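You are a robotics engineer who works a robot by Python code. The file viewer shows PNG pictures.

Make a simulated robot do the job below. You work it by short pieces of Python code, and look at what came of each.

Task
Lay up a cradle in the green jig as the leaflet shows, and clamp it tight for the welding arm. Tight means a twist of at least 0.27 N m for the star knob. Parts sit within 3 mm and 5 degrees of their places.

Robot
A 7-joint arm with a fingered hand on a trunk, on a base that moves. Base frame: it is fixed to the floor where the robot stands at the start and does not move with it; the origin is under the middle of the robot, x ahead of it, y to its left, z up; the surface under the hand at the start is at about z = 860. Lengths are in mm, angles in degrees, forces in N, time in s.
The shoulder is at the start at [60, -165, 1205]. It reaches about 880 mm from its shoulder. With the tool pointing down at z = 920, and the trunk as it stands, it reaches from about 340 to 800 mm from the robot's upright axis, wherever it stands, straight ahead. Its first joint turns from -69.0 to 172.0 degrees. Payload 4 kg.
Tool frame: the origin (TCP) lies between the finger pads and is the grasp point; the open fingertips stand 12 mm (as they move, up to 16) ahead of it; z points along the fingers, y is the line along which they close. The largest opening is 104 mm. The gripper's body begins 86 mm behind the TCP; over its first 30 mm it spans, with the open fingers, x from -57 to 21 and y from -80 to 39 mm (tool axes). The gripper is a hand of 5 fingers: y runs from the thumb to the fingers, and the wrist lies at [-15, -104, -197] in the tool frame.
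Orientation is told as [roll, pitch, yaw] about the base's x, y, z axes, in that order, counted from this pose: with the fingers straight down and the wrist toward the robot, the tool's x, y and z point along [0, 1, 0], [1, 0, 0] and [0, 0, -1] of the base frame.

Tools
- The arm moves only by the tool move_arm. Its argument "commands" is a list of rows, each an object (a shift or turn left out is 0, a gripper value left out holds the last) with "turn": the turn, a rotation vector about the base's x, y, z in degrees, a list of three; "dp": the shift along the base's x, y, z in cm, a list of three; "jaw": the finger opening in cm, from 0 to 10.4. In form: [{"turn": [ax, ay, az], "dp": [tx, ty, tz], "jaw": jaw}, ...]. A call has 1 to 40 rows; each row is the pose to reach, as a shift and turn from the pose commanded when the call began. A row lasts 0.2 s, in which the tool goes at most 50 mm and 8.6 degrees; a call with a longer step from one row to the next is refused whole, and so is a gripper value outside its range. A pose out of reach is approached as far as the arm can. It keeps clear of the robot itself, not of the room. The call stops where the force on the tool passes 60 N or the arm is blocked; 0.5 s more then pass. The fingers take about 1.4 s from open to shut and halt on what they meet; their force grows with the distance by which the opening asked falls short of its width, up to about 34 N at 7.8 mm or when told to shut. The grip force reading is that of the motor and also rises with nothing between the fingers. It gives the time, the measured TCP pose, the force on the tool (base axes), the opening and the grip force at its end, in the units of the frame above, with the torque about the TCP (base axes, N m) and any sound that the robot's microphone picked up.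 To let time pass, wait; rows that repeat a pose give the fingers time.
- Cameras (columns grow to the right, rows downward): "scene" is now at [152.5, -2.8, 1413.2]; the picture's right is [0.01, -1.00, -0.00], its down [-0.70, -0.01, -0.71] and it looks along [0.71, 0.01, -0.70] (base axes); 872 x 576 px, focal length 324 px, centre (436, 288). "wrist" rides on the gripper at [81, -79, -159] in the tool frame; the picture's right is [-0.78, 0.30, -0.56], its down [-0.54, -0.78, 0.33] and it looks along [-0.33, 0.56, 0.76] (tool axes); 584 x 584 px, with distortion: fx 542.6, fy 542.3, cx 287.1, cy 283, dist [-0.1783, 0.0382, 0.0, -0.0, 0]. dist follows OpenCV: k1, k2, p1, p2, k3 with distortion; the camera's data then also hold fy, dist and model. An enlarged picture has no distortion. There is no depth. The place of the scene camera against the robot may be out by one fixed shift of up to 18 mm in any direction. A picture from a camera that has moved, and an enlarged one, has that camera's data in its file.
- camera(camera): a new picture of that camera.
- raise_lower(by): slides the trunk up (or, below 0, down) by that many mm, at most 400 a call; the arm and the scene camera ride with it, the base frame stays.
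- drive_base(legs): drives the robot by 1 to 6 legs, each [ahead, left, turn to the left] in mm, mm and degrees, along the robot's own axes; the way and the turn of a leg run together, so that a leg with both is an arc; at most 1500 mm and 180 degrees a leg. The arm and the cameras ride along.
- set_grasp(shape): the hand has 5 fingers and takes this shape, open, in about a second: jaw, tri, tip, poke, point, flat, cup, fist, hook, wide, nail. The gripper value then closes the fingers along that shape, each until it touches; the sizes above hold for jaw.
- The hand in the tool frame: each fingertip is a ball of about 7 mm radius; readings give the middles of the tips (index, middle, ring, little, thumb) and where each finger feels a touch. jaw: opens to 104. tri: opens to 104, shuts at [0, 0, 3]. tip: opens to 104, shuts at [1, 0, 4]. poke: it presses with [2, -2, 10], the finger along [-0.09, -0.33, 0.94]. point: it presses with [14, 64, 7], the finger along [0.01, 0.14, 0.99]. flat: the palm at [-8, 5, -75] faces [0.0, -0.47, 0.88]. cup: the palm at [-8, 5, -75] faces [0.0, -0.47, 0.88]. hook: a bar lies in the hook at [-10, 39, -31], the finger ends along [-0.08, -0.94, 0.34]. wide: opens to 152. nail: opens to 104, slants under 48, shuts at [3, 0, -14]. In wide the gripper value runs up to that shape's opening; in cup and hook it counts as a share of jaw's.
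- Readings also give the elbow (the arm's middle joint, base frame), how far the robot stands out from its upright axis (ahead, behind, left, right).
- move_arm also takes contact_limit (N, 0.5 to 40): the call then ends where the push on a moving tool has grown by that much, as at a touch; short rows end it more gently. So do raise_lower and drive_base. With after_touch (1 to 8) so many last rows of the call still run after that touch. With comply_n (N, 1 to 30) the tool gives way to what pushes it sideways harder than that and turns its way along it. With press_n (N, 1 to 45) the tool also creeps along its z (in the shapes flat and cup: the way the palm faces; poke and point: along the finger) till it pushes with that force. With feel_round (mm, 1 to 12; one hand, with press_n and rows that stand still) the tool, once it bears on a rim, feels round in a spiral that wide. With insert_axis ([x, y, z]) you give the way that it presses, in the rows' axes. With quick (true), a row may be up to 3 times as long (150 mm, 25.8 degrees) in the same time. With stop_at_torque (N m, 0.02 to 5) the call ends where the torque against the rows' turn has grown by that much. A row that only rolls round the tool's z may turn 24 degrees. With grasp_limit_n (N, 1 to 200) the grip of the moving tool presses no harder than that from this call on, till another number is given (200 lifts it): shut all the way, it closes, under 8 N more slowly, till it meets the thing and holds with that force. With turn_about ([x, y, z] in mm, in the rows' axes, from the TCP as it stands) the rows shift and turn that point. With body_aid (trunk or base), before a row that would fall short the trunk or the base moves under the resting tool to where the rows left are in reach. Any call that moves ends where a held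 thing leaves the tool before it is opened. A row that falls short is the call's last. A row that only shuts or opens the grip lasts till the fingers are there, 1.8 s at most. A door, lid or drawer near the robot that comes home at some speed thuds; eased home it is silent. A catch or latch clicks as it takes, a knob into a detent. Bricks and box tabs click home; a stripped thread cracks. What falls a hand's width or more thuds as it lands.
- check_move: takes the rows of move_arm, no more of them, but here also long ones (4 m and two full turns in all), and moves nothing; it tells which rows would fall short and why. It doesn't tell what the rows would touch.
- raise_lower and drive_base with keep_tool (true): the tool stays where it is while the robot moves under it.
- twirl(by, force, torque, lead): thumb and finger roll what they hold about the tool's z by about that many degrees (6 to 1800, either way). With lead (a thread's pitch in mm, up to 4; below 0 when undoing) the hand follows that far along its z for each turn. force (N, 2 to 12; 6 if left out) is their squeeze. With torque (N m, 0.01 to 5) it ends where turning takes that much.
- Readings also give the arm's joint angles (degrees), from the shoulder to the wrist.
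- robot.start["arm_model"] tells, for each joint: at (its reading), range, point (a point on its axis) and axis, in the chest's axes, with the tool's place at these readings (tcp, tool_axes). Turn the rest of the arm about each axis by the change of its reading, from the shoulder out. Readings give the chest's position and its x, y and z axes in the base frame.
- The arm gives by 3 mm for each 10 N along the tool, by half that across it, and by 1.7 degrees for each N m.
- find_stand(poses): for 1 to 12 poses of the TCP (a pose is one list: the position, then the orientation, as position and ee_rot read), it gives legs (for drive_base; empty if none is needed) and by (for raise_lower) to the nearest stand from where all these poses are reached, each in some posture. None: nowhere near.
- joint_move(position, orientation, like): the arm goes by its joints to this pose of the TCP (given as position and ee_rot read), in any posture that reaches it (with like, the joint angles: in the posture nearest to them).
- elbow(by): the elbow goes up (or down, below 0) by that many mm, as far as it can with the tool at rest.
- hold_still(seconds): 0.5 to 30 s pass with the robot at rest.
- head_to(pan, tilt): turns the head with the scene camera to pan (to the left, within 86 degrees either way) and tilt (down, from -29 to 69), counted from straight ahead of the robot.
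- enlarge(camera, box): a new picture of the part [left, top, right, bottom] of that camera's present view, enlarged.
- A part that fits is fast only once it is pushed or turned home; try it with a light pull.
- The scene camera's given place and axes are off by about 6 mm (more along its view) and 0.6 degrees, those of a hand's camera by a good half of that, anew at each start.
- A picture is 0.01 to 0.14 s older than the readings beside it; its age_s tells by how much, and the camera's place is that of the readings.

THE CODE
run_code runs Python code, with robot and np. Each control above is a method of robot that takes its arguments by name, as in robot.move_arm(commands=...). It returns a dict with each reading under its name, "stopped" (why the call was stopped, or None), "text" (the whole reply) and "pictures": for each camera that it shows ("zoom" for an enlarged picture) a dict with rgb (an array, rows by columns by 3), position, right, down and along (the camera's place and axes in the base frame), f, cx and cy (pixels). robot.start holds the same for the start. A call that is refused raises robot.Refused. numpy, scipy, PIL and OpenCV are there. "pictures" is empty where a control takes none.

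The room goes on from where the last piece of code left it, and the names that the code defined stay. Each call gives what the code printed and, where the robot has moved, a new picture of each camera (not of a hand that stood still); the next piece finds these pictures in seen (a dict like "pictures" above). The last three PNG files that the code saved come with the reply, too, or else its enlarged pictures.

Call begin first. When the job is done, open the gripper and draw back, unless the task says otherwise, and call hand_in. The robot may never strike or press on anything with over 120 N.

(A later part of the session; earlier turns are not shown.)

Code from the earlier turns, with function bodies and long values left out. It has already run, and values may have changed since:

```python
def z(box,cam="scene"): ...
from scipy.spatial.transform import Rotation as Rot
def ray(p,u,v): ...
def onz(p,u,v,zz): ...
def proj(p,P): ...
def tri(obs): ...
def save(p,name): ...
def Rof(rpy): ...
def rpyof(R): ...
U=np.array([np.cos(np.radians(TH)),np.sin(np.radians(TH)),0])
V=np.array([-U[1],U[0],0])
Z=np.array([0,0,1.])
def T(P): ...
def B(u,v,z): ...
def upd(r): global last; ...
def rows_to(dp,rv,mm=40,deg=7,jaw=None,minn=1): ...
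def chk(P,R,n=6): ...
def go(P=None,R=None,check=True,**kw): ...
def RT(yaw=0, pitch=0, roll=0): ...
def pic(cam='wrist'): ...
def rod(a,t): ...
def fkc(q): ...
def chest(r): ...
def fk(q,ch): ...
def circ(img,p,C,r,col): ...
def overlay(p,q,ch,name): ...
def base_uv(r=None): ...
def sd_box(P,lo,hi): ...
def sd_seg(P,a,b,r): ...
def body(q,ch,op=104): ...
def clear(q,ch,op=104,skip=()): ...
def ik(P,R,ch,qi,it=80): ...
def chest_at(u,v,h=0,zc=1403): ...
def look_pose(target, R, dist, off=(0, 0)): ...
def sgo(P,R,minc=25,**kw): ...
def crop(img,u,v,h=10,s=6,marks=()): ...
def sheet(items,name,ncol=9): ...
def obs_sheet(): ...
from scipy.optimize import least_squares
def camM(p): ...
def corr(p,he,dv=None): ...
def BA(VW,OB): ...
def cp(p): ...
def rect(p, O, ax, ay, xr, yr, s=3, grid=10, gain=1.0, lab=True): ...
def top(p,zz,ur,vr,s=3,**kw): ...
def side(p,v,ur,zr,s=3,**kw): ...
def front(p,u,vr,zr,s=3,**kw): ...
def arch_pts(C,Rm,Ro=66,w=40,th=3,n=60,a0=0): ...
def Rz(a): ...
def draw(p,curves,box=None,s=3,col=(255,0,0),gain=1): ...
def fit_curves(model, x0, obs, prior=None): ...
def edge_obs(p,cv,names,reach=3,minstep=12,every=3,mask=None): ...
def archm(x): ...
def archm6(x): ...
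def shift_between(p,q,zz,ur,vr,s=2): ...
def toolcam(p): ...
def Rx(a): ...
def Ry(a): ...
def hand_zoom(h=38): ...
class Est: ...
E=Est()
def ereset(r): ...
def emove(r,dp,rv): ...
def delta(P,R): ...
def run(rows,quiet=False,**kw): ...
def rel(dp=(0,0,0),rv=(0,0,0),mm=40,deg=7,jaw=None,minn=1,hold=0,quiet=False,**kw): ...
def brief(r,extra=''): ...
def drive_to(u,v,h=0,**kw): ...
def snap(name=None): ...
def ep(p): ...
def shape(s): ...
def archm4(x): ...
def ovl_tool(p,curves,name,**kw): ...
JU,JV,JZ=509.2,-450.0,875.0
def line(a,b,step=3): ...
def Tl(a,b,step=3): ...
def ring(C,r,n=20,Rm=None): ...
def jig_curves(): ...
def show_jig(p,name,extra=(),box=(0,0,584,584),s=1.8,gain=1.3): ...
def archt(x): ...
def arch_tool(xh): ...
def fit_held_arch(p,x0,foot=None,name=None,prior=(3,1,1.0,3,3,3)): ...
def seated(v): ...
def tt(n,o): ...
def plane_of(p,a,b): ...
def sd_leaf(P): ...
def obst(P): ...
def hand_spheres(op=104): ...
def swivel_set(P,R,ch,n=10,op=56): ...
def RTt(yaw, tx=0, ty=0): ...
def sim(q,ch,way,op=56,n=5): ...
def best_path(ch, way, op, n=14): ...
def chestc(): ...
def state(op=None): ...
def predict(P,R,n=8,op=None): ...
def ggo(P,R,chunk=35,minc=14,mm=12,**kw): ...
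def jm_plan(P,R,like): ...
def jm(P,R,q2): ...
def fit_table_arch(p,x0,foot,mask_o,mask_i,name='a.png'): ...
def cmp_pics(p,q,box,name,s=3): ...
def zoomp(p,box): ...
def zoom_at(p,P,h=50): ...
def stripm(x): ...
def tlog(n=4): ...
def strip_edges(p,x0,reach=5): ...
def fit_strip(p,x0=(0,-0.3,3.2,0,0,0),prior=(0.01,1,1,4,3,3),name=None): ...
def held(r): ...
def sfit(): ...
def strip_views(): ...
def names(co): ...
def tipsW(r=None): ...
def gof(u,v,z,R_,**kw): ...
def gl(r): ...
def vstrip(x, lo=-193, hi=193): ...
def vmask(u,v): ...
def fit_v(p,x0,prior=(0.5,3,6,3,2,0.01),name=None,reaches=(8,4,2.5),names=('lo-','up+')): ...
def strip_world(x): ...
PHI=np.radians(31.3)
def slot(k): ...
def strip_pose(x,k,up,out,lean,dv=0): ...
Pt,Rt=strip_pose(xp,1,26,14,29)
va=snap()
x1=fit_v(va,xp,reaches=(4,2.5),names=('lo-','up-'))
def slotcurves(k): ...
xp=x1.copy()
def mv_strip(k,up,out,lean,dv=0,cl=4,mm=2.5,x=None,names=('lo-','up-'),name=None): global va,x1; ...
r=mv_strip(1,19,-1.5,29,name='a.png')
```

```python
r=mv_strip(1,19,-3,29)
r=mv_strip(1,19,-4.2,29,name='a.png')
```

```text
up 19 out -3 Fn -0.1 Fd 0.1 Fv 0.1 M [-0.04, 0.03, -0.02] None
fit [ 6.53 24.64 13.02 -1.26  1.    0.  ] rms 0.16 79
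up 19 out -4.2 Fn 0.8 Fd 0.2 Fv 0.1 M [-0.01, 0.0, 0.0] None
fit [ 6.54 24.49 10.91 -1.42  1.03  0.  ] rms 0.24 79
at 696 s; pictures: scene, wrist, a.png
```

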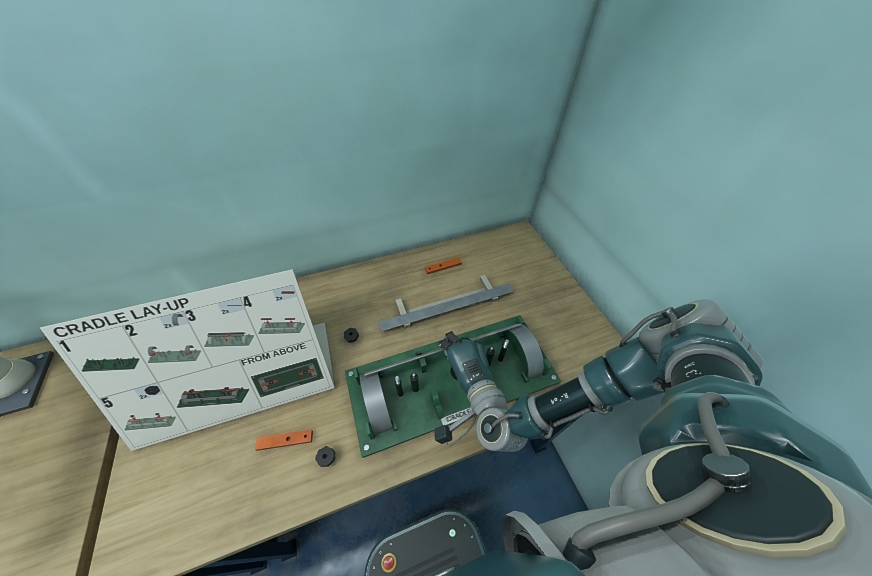

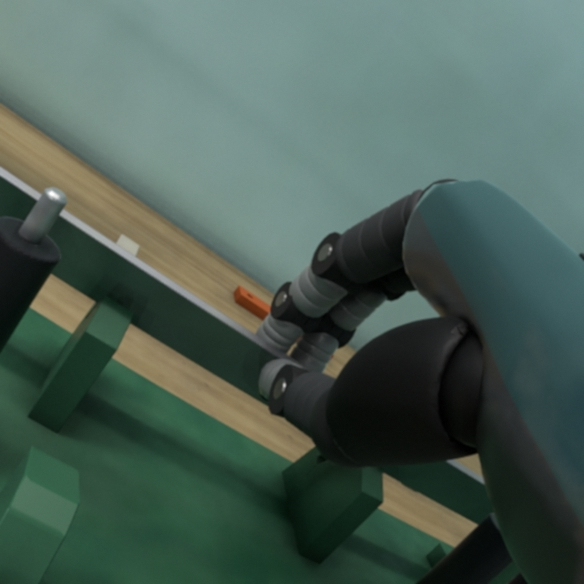

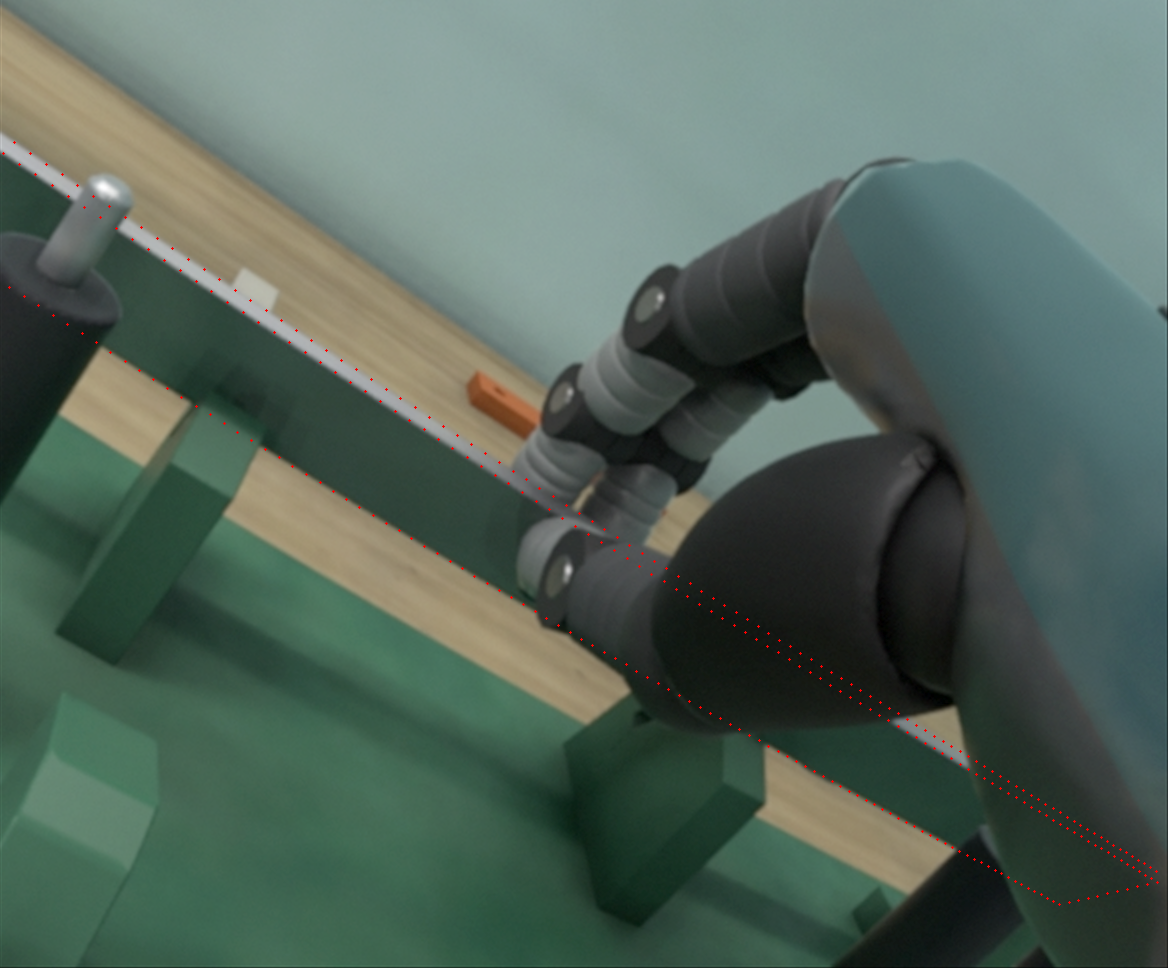

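```python
za=robot.enlarge(camera='scene',box=[345,345,415,415])['pictures']['zoom']
zb=robot.enlarge(camera='scene',box=[490,305,560,375])['pictures']['zoom']
print(za['rgb'].shape)
save(np.hstack([za['rgb'],zb['rgb']]),'a.png')
```

```text
(576, 872, 3)
at 696 s; pictures: a.png
```

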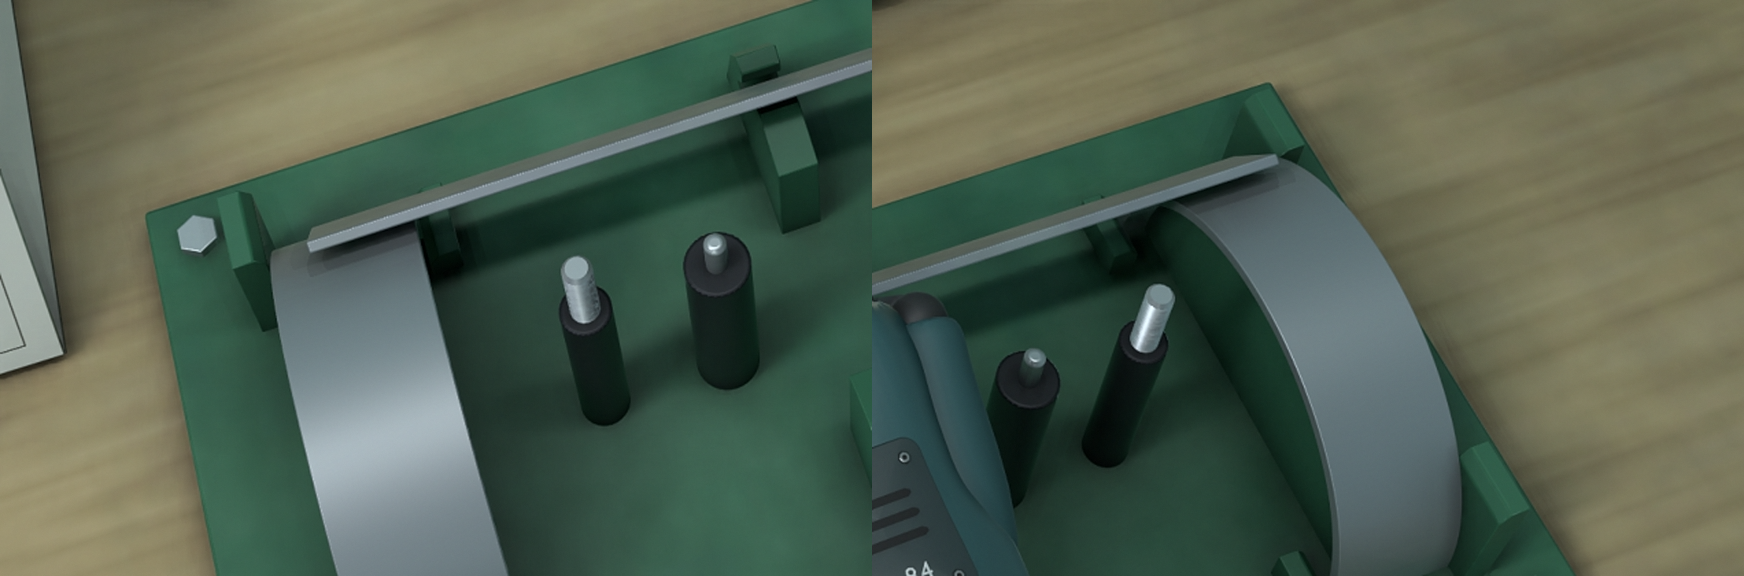

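```python
for up_ in (13,7,2):
    r=mv_strip(1,up_,-3.9,29,mm=1.5,cl=4)
    if r['stopped']: break
cv=vstrip(x1,hi=120);save(draw(toolcam(va),[cv[k] for k in('lo-','up-','up+','eR')],box=np.array([0,100,584,584]),s=2,gain=1.5),'a.png')
```

```text
up 13 out -3.9 Fn 1.0 Fd -0.2 Fv 0.2 M [0.0, -0.02, -0.01] None
fit [ 6.54 24.46  9.92 -1.86  0.93  0.  ] rms 0.12 76
up 7 out -3.9 Fn 0.8 Fd -0.6 Fv -0.3 M [-0.03, 0.01, 0.0] None
fit [ 6.53 24.67 10.03 -1.39  0.9   0.  ] rms 0.17 73
up 2 out -3.9 Fn 1.4 Fd -0.4 Fv -0.7 M [-0.02, 0.04, 0.02] None
fit [ 6.54 24.56  9.55  0.23  0.95  0.  ] rms 0.16 76
at 700 s; pictures: scene, wrist, a.png
```

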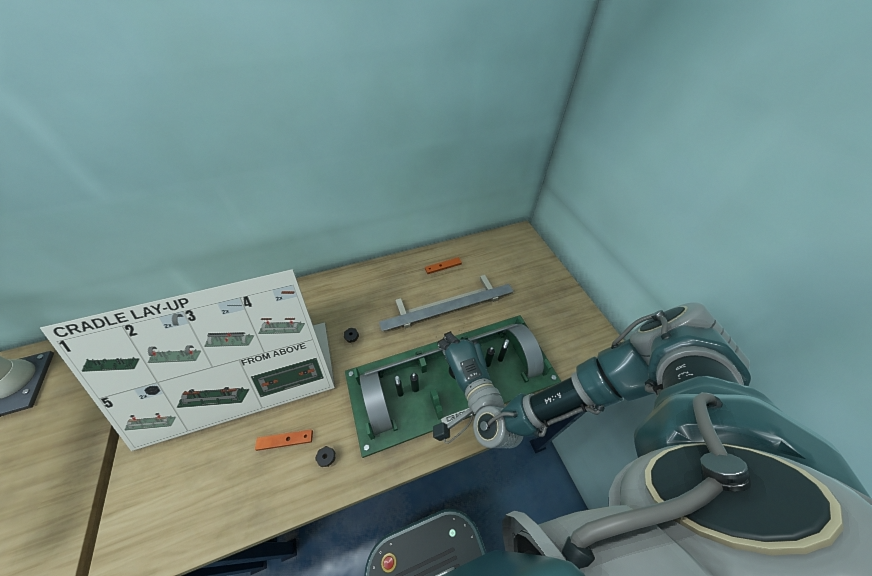

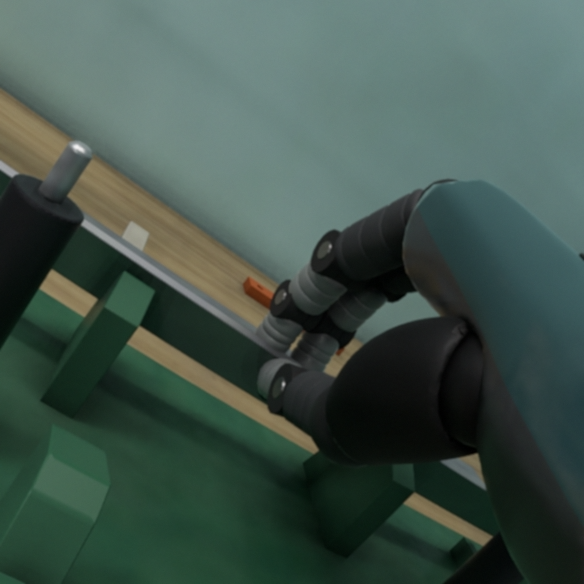

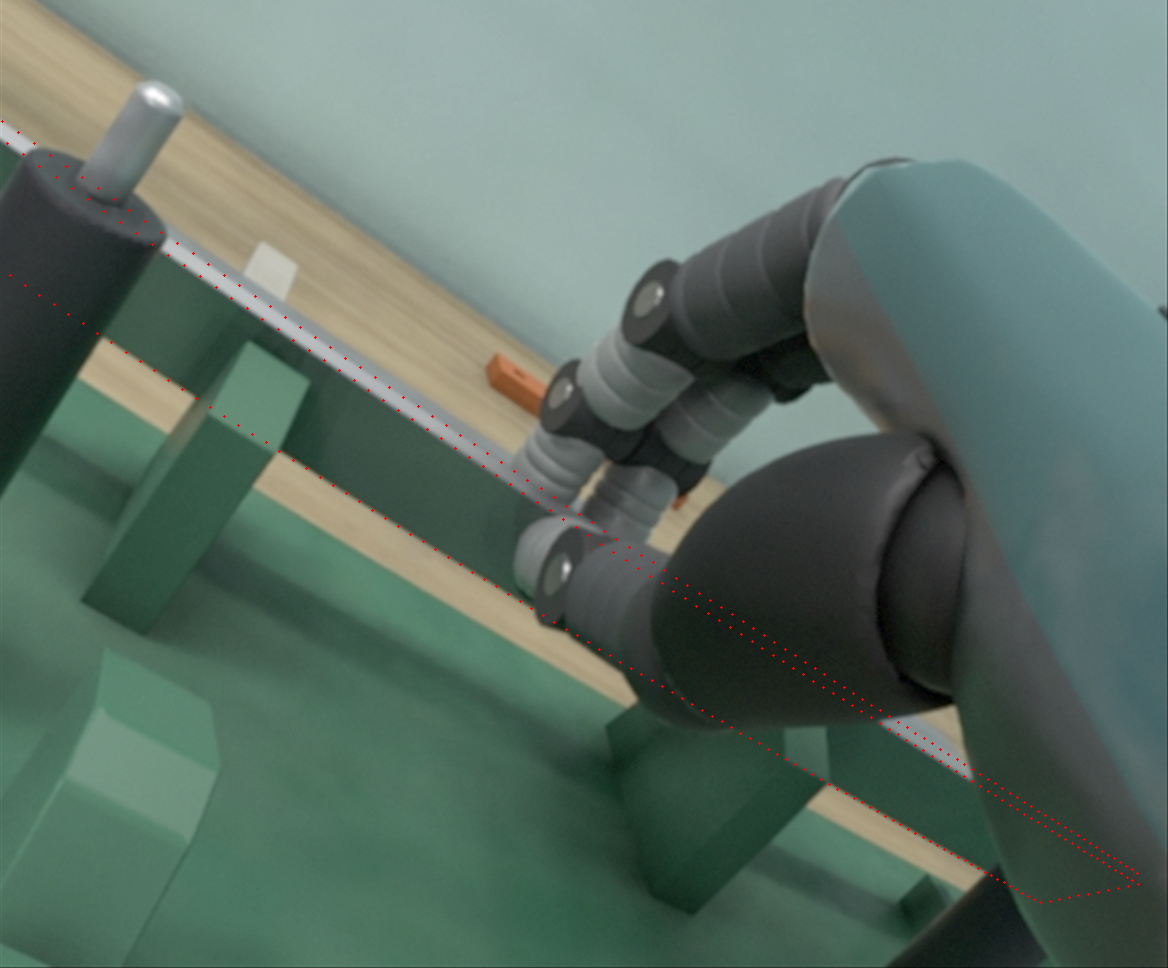

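```python
for up_ in (0,-1.5,-3):
    r=mv_strip(1,up_,-3.9,29,mm=0.8,cl=4)
    F=np.array(r.get('mean force',r['ft_force']))+[0,0,2.9]
    if r['stopped'] or F@slot(1)[1]<-2.5: break
za=robot.enlarge(camera='scene',box=[345,345,415,415])['pictures']['zoom']
zb=robot.enlarge(camera='scene',box=[490,305,560,375])['pictures']['zoom']
save(np.hstack([za['rgb'],zb['rgb']]),'a.png')
```

```text
up 0 out -3.9 Fn 1.6 Fd -0.0 Fv -0.1 M [-0.03, 0.04, 0.0] None
fit [ 6.54 24.55  9.58  0.33  0.99  0.  ] rms 0.19 78
up -1.5 out -3.9 Fn 2.0 Fd -1.4 Fv -0.5 M [-0.01, 0.0, 0.01] None
fit [ 6.54 24.37  9.79 -0.3   0.79  0.  ] rms 0.14 71
up -3 out -3.9 Fn 2.4 Fd -4.8 Fv -1.0 M [0.0, 0.04, -0.02] stopped in row 4: the force on the tool changed by as much as was asked; the commanded pose now lies on the row's line, as far along as the tool got
fit [ 6.56 24.04  9.89 -0.6   0.98  0.  ] rms 0.15 69
at 704 s; pictures: scene, wrist, a.png
```

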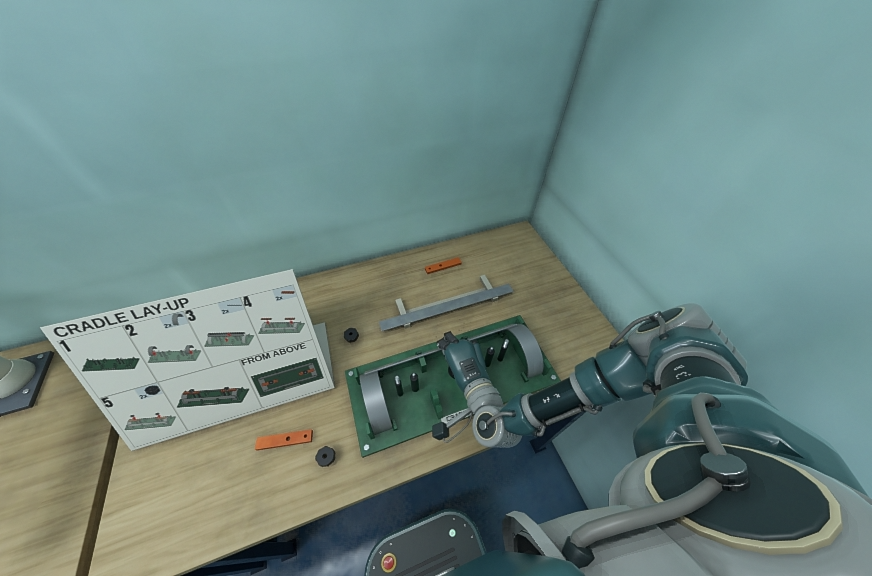

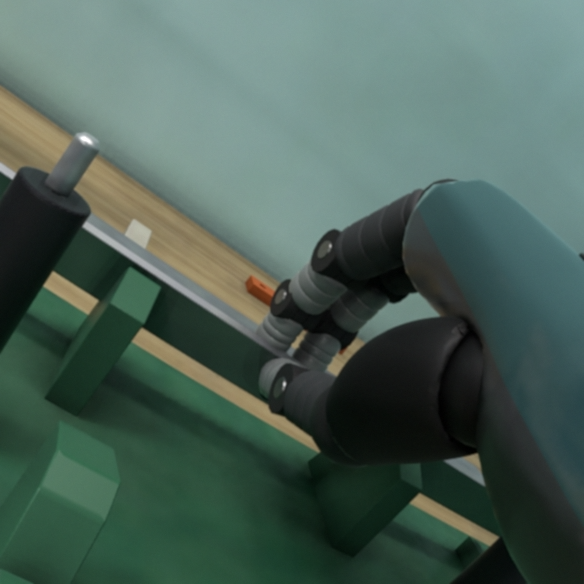

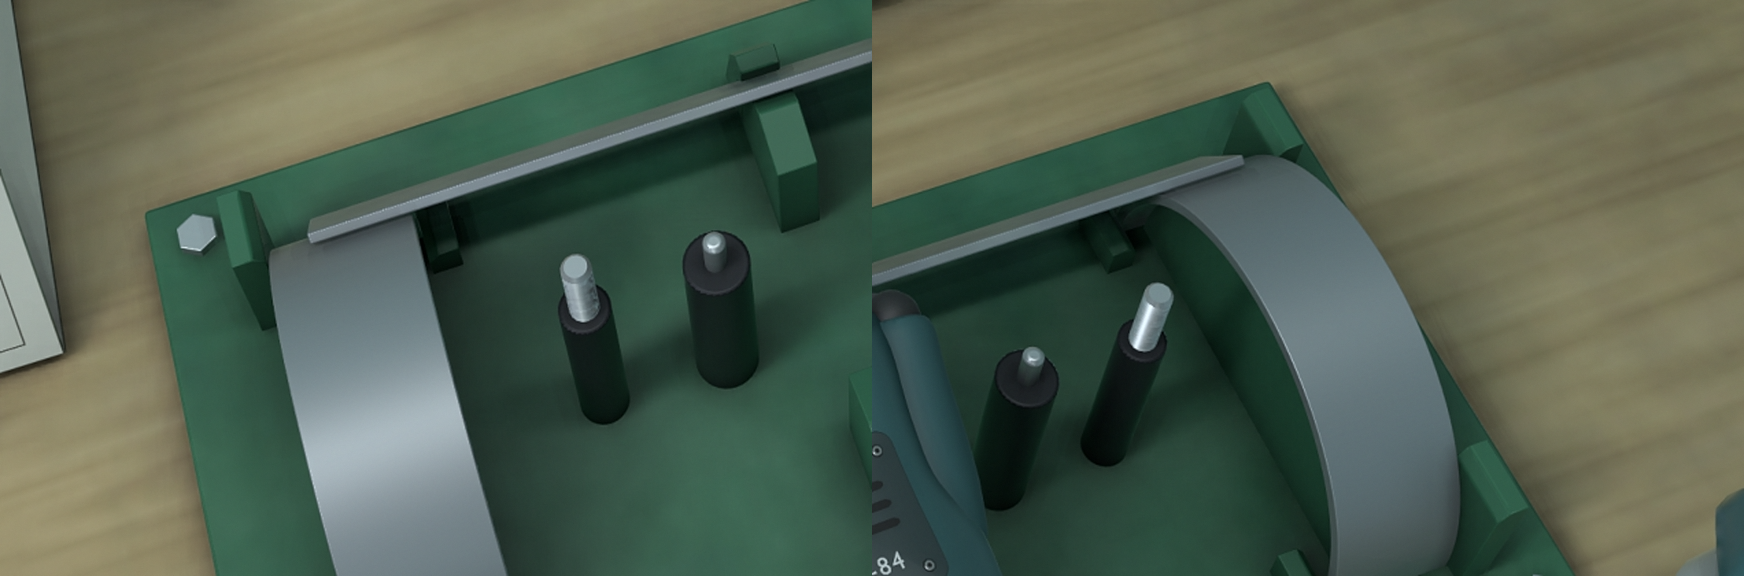

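```python
def camfit(obs,pr=(8,8,8,0.6,0.6,0.6)):
    def adj(p,x):
        q=dict(p);Rm=Rot.from_rotvec(x[3:],degrees=True).as_matrix()
        q.update(position=np.array(p['position'])+x[:3],right=Rm@np.array(p['right']),down=Rm@np.array(p['down']),along=Rm@np.array(p['along']));return q
    def f(x): return np.r_[np.concatenate([proj(adj(p,x),P_)[0]-uv for p,P_,uv in obs]),x/np.array(pr)]
    s=least_squares(f,np.zeros(6));print('cam',s.x.round(2),'res',s.fun[:-6].round(1))
    return lambda p:adj(p,s.x)
obs=[(za,B(JU,JV+127.8,969.3),(575,266)),(za,B(JU,JV+91.8,956.3),(714,241)),(za,B(JU+85.9,JV+225.6,879),(196,232)),(za,B(JU+99,JV+239,875),(147,213)),
     (zb,B(JU,JV-127.8,969.3),(287,295)),(zb,B(JU,JV-91.8,956.3),(161,354)),(zb,B(JU+99,JV-239,875),(396,83))]
A=camfit(obs)
print(T(onz(A(za),309.5,238,923.9)),T(onz(A(zb),370.5,160.5,923.9)))
def stripbox(k,dv=0):
    L0,d,n=slot(k);c=[]
    for s in (-1.5,1.5):
        for w in (0,30): c.append(line(L0+n*s-d*w+V*(193+dv),L0+n*s-d*w+V*(dv-193),3))
        for e in (193,-193): c.append(line(L0+n*s+V*(e+dv),L0+n*s-d*30+V*(e+dv),2))
    return c
def arches():
    t=np.linspace(0,np.pi,90);return [np.array([B(JU+68*np.cos(a),JV+s*dv,JZ+68*np.sin(a)) for a in t]) for s in (1,-1) for dv in (165,205)]
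save(np.hstack([draw(A(z_),stripbox(1)+arches(),box=np.array([100,50,600,450]),s=2) for z_ in (za,zb)]),'a.png')
```

```text
cam [ -5.55 -11.02   0.79  -0.55  -0.24  -0.06] res [ 0.4 -0.   0.   0.2  1.   0.2 -1.2 -0.5 -0.3 -1.6 -0.2  1.7  0.3 -0.1]
[ 560.91 -257.65  923.9 ] [ 560.99 -642.36  923.9 ]
at 704 s; pictures: a.png
```

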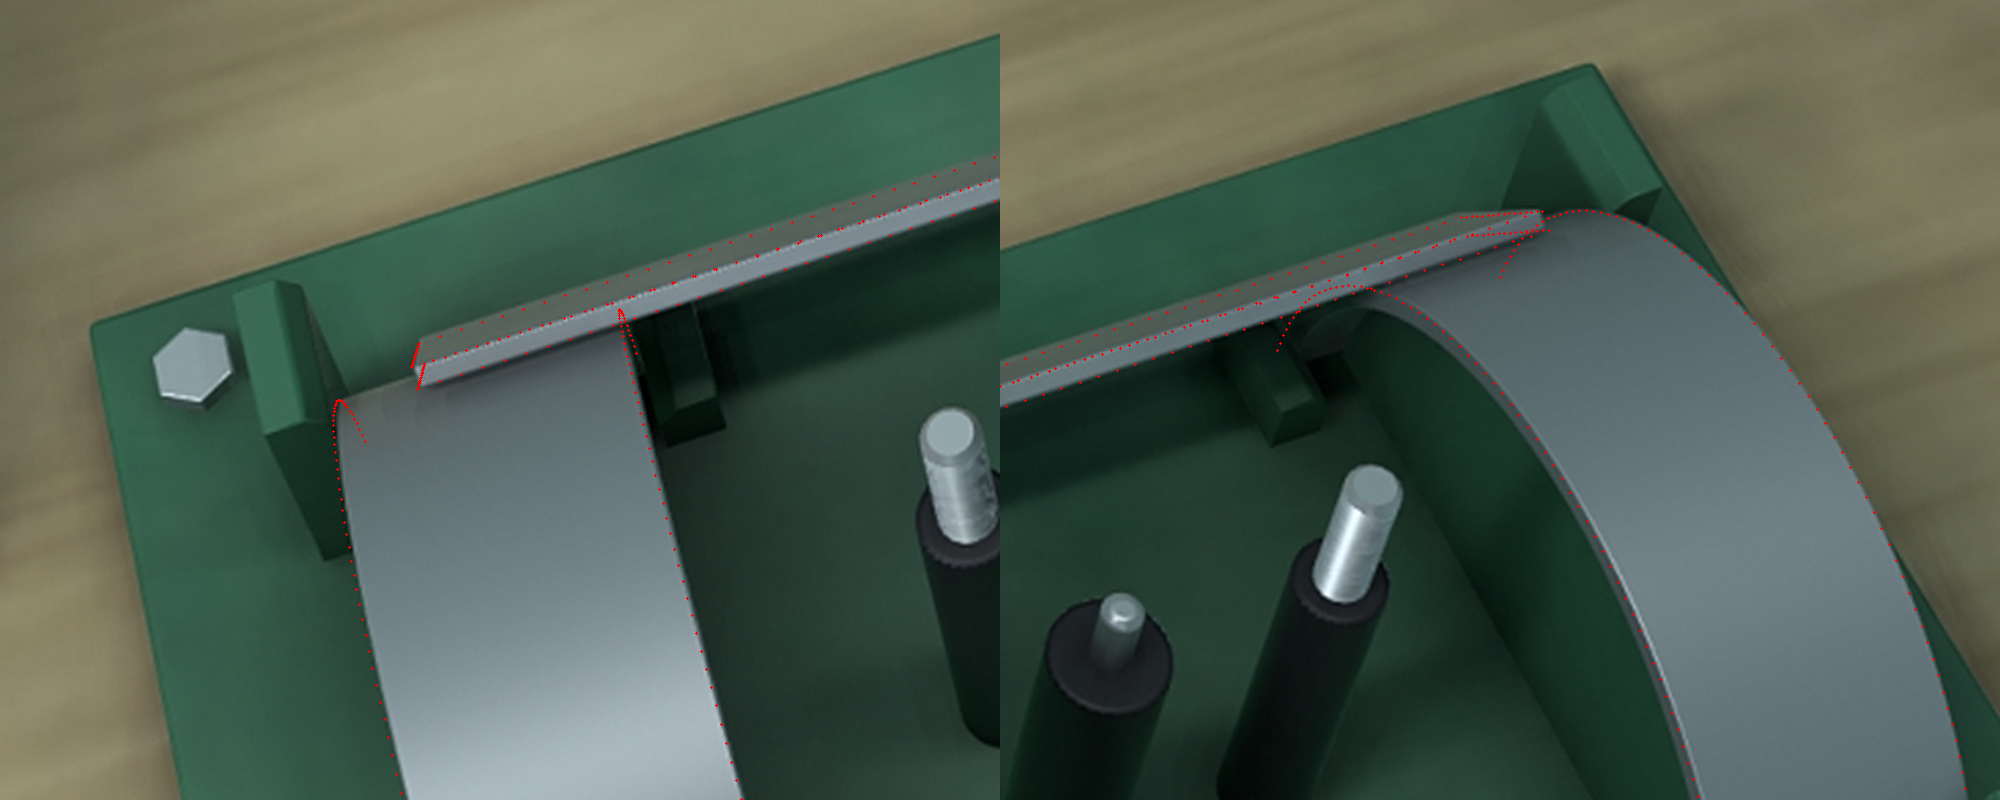

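```python
L0,d_,n_=slot(1)
r=rel(-d_*0.8+n_*0.6,mm=1,hold=1);
r=rel((0,0,0),jaw=24,hold=4);gl(r)
r=rel(-d_*40,mm=6,contact_limit=5);gl(r)
r=ggo(B(545,-450,1030),RTt(0,15),chunk=80,mm=25)
za=robot.enlarge(camera='scene',box=[340,335,450,415])['pictures']['zoom']
save(za,'a.png')
```

```text
t=704.2 read=[ 556.45 -450.61  917.3 ] est=[ 555.64 -450.12  914.6 ] rot=[ -0.4 -42.8  19.8] F=[-0.6 -0.7 -3.6] M=[-0.01  0.04 -0.02] open=6.2 ff=15.5 | touch: [[9.7, 8.5, 1.7], [-9.2, 8.1, 1.9], None, None, [0.6, 4.5, 1.5]] q= [39, 50, -112, 98, -58, -76, 134] 
t=706.2 read=[ 557.21 -449.28  918.  ] est=[ 555.64 -450.12  914.6 ] rot=[ -0.3 -43.   19.7] F=[-0.2  0.1  0.2] M=[ 0.04 -0.02  0.01] open=24.4 ff=0.0 | mean force: [-0.07, 0.15, -0.72] q= [39, 50, -112, 98, -58, -76, 134] 
   touch None tips [[7.4, 19.4, 3.9], [-8.6, 19.3, 3.7], [0.0, -20.8, 3.0]] F [-0.07, 0.15, -0.72] open 24.4 ff 0.0 None
t=708.2 read=[ 535.52 -449.59  951.8 ] est=[ 535.1  -449.93  949.85] rot=[ -0.3 -42.9  19.6] F=[ 0.1  0.3 -0.4] M=[0.02 0.01 0.02] open=24.4 ff=0.0 q= [39, 55, -112, 107, -59, -78, 130] 
   touch None tips [[7.4, 19.4, 3.9], [-8.6, 19.3, 3.7], [0.0, -20.8, 3.0]] F None open 24.4 ff 0.0 None
t=711.6 read=[ 544.18 -449.82 1029.9 ] est=[ 544.82 -449.96 1029.98] rot=[  0.1 -15.2  18.2] F=[0.  0.1 0. ] M=[ 0.02  0.03 -0.02] open=24.2 ff=0.0 q= [60, 67, -106, 129, -8, -62, 100] 
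   least clearance (107.0, 'table', 'th') elbow [ 288.54 -728.86 1337.1 ]
at 712 s; pictures: scene, wrist, a.png
```

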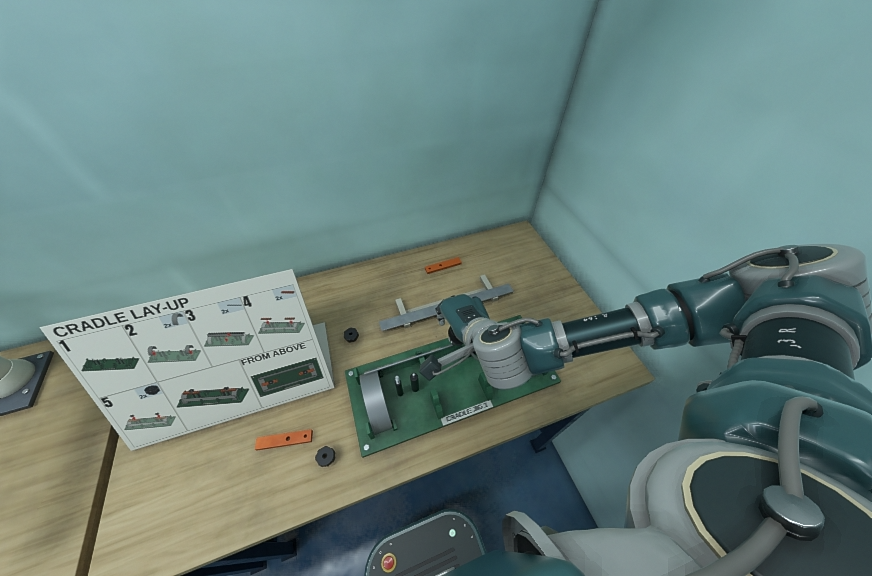

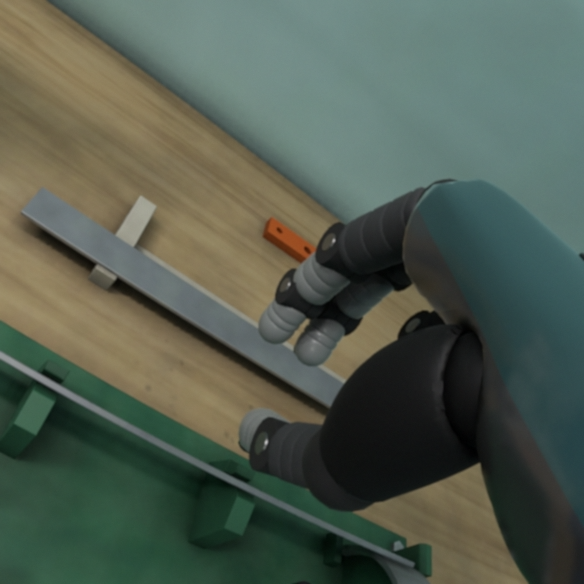

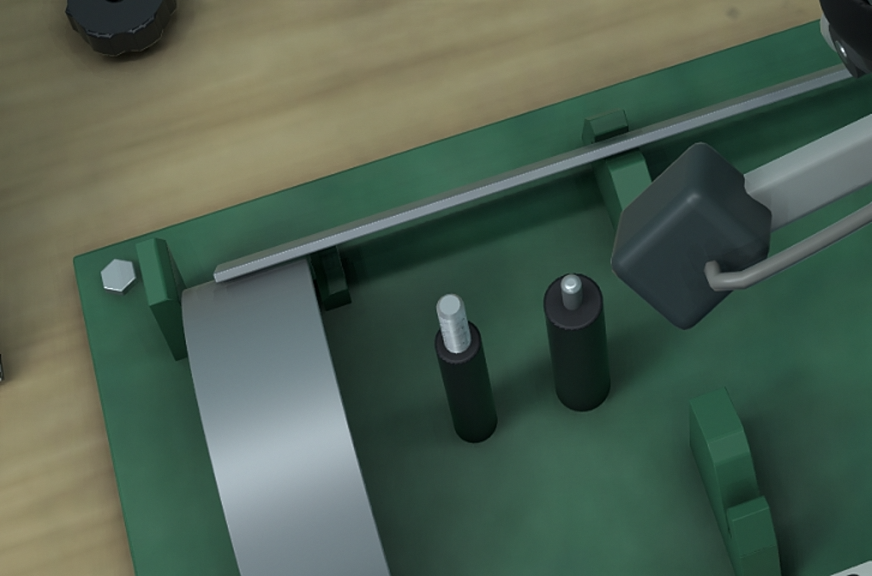

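```python
ggo(B(570,-500,1030),RTt(0,-15),chunk=80,mm=30)
drive_to(262,-260,0)
state()
ggo(B(715,-400,1000),RTt(0,-40),chunk=80,mm=30);va=snap()
ggo(B(715,-720,1000),RTt(0,-40),chunk=80,mm=30);vb=snap()
save(np.hstack([top(ep(va),880.3,(670,785),(-400,-300),5,grid=5),top(ep(vb),880.3,(670,785),(-740,-640),5,grid=5)]),'a.png')
```

```text
t=715.0 read=[ 569.98 -499.53 1030.4 ] est=[ 570.   -499.93 1030.06] rot=[-0.1 14.8 18.4] F=[ 0.3  0.  -0.4] M=[-0.01  0.   -0.02] open=24.2 ff=0.1 q= [81, 65, -110, 112, 53, -54, 62] 
   least clearance (110.0, 'side', 'upper') elbow [ 320.39 -721.39 1384.7 ]
t=717.3 read=[ 725.97 -498.88 1030.1 ] est=[ 725.97 -498.88 1030.1 ] rot=[-0.1 14.9 18.6] F=[-0.3  0.7 -0.2] M=[-0.01  0.   -0.01] open=24.2 ff=0.1 q= [81, 65, -110, 112, 53, -54, 62] 
base [ 259.48 -259.71    0.2 ] [532.0, 240.0, 240.0, 543.0]
clear [(120.0, 'side', 'upper'), (179.0, 'wall', 'f'), (183.0, 'table', 'f'), (214.0, 'leaf', 'cam')] elbow [ 477.5  -724.37 1386.9 ] q [  81.   65. -110.  112.   53.  -54.   62.]
t=720.3 read=[ 714.54 -399.67 1001.4 ] est=[ 714.87 -399.91 1000.4 ] rot=[-0.1 39.9 18.3] F=[-0.3 -0.2 -0.1] M=[ 0.   -0.03  0.05] open=24.2 ff=0.1 q= [79, 42, -108, 93, 82, -67, 54] 
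   least clearance (109.0, 'leaf', 'cam') elbow [ 581.43 -636.24 1357.8 ]
t=727.0 read=[ 715.43 -720.58 1000.4 ] est=[ 715.09 -720.12 1000.08] rot=[ 0.  39.9 18.3] F=[-0.7 -0.1  0.8] M=[ 0.   -0.03  0.01] open=24.2 ff=0.1 q= [76, 65, -106, 68, 95, -64, 3] 
   least clearance (115.0, 'side', 'wrist') elbow [ 476.81 -723.29 1371.4 ]
at 727 s; pictures: scene, wrist, a.png
```

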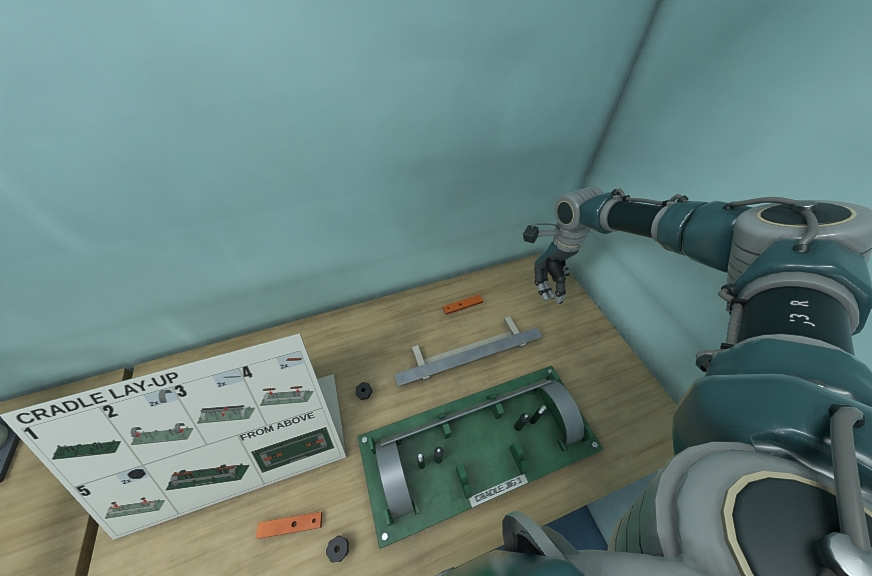

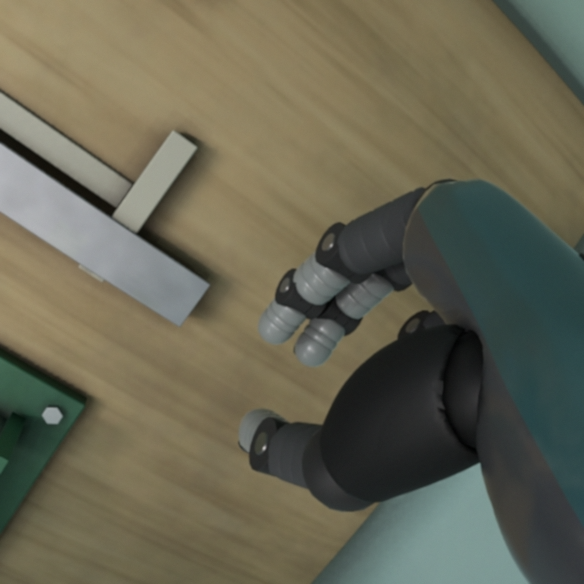

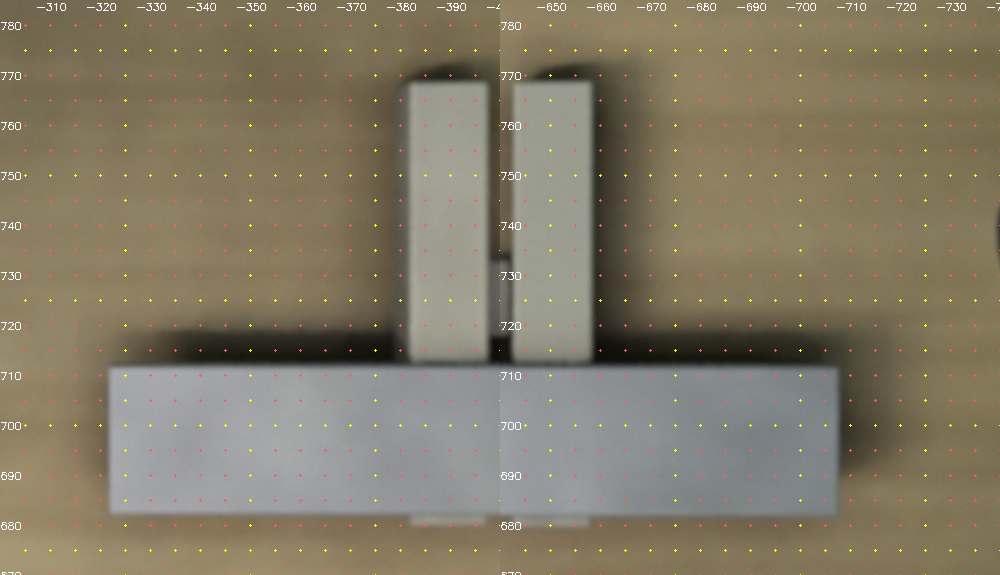

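```python
ggo(B(700,-515,980),RTt(0,-15),chunk=80,mm=30)
ggo(B(697,-514.7,915),RT(0),chunk=60,mm=20,jaw=40)
va=snap();print(tipsW())
r=go(B(697,-514.7,882.3),RT(0),mm=4,contact_limit=4)
print(tipsW())
vb=snap()
save(top(ep(vb),880.3,(660,740),(-580,-440),6,grid=5),'a.png')
```

```text
t=730.8 read=[ 700.96 -514.94  980.2 ] est=[ 700.24 -514.99  980.05] rot=[ 0.2 14.7 18.2] F=[-0.5  0.1 -0.3] M=[ 0.02 -0.05  0.01] open=24.2 ff=0.0 q= [72, 67, -108, 111, 45, -49, 65] 
   least clearance (107.0, 'side', 'upper') elbow [ 458.66 -727.51 1361.6 ]
t=732.5 read=[ 696.76 -514.6   915.  ] est=[ 696.95 -514.68  915.  ] rot=[ 0.   0.  18.3] F=[-0.6  0.3  1. ] M=[0.05 0.   0.01] open=39.4 ff=0.1 q= [55, 66, -106, 108, 5, -42, 93] 
   least clearance (65.0, 'table', 'th') elbow [ 445.48 -728.84 1320.7 ]
[[ 724.25 -506.58  911.  ]
 [ 723.25 -524.08  910.8 ]
 [ 690.85 -539.08  970.5 ]
 [ 688.05 -551.78  976.7 ]
 [ 668.55 -514.58  911.3 ]]
t=735.3 read=[ 697.55 -514.13  882.8 ] est=[ 697.1  -514.59  882.39] rot=[ 0.   0.  18.3] F=[ 0.7 -0.1  1.2] M=[0.01 0.02 0.02] open=39.4 ff=0.0 q= [50, 62, -104, 103, 1, -40, 96] 
[[ 724.4  -506.49  878.39]
 [ 723.4  -523.99  878.19]
 [ 691.   -538.99  937.89]
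 [ 688.2  -551.69  944.09]
 [ 668.7  -514.49  878.69]]
at 736 s; pictures: scene, wrist, a.png
```

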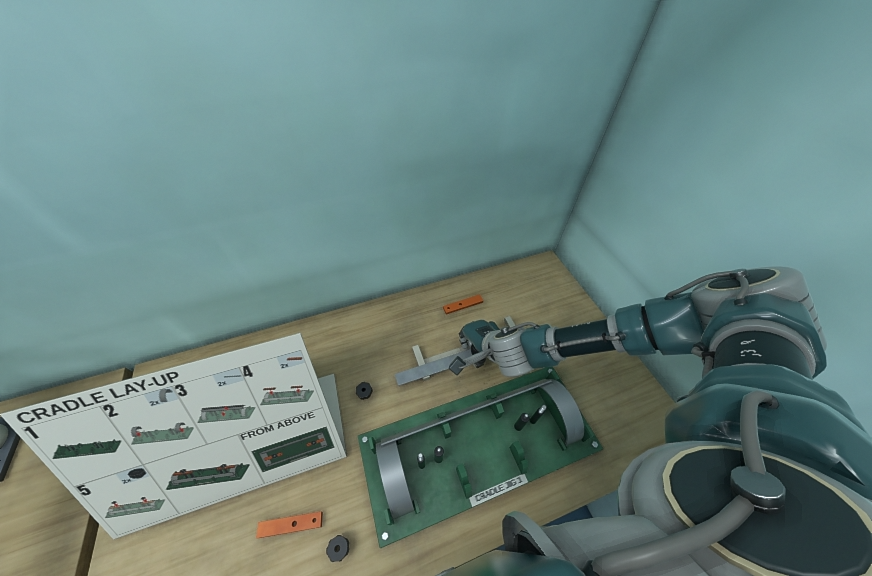

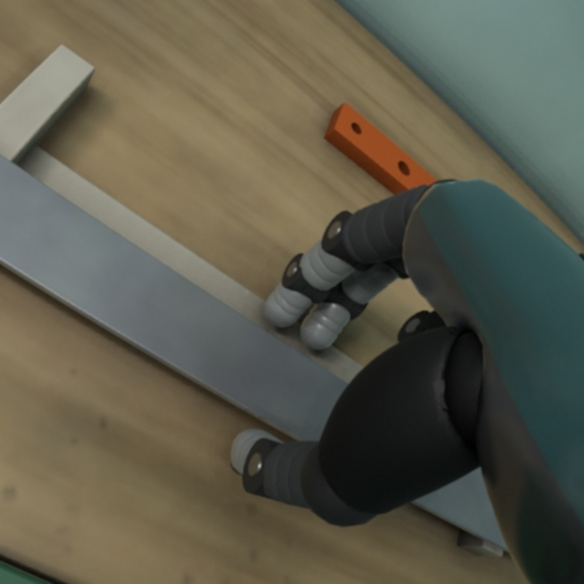

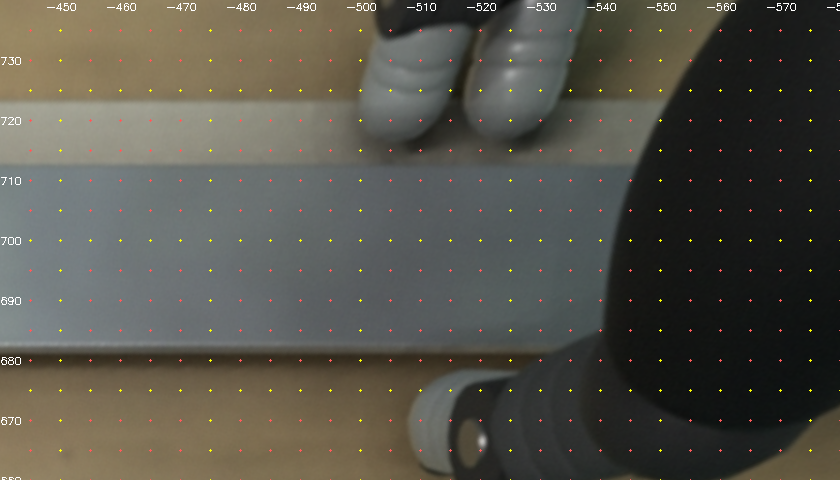

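```python
r=rel((0,0,0),jaw=0,hold=4,grasp_limit_n=5,quiet=True);gl(r)
r=rel(U*47,mm=3,contact_limit=6,hold=1);gl(r)
r=rel((0,0,0),jaw=44,hold=3,quiet=True);gl(r)
r=rel(Z*40,mm=10)
vb=snap()
save(top(ep(vb),880.3,(700,790),(-580,-400),5,grid=5),'a.png')
```

```text
touch [[9.2, 14.1, 3.5], [-8.9, 14.9, 2.3], None, None, [0.0, -16.3, 2.8]] tips [[8.4, 19.6, 4.8], [-8.2, 19.8, 2.8], [0.0, -22.0, 2.0]] F [0.09, -0.07, 0.05] open 25.5 ff 5.1 None
t=741.2 read=[ 743.65 -515.16  881.7 ] est=[ 744.02 -514.69  882.27] rot=[ 0.   0.1 18.2] F=[-0.8 -0.8  0.4] M=[ 0.   -0.02  0.04] open=25.8 ff=4.9 | touch: [[8.6, 13.6, 3.3], [-8.7, 14.4, 4.2], None, None, [1.0, -16.3, 3.3]] q= [55, 58, -106, 95, 8, -37, 92] 
   touch [[8.6, 13.6, 3.3], [-8.7, 14.4, 4.2], None, None, [1.0, -16.3, 3.3]] tips [[8.4, 19.6, 4.8], [-8.6, 20.3, 4.4], [0.6, -22.5, 2.6]] F None open 25.8 ff 4.9 None
   touch None tips [[8.8, 29.0, 4.1], [-9.1, 28.8, 3.7], [-0.3, -30.9, 2.6]] F [-0.11, -0.17, -0.15] open 42.8 ff 0.1 None
t=744.8 read=[ 744.45 -515.31  921.6 ] est=[ 744.09 -514.8   922.16] rot=[ 0.   0.  18.3] F=[-0.2  0.2  0.7] M=[-0.02 -0.01  0.01] open=43.3 ff=0.0 q= [59, 62, -106, 102, 13, -40, 87]
at 745 s; pictures: scene, wrist, a.png
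```

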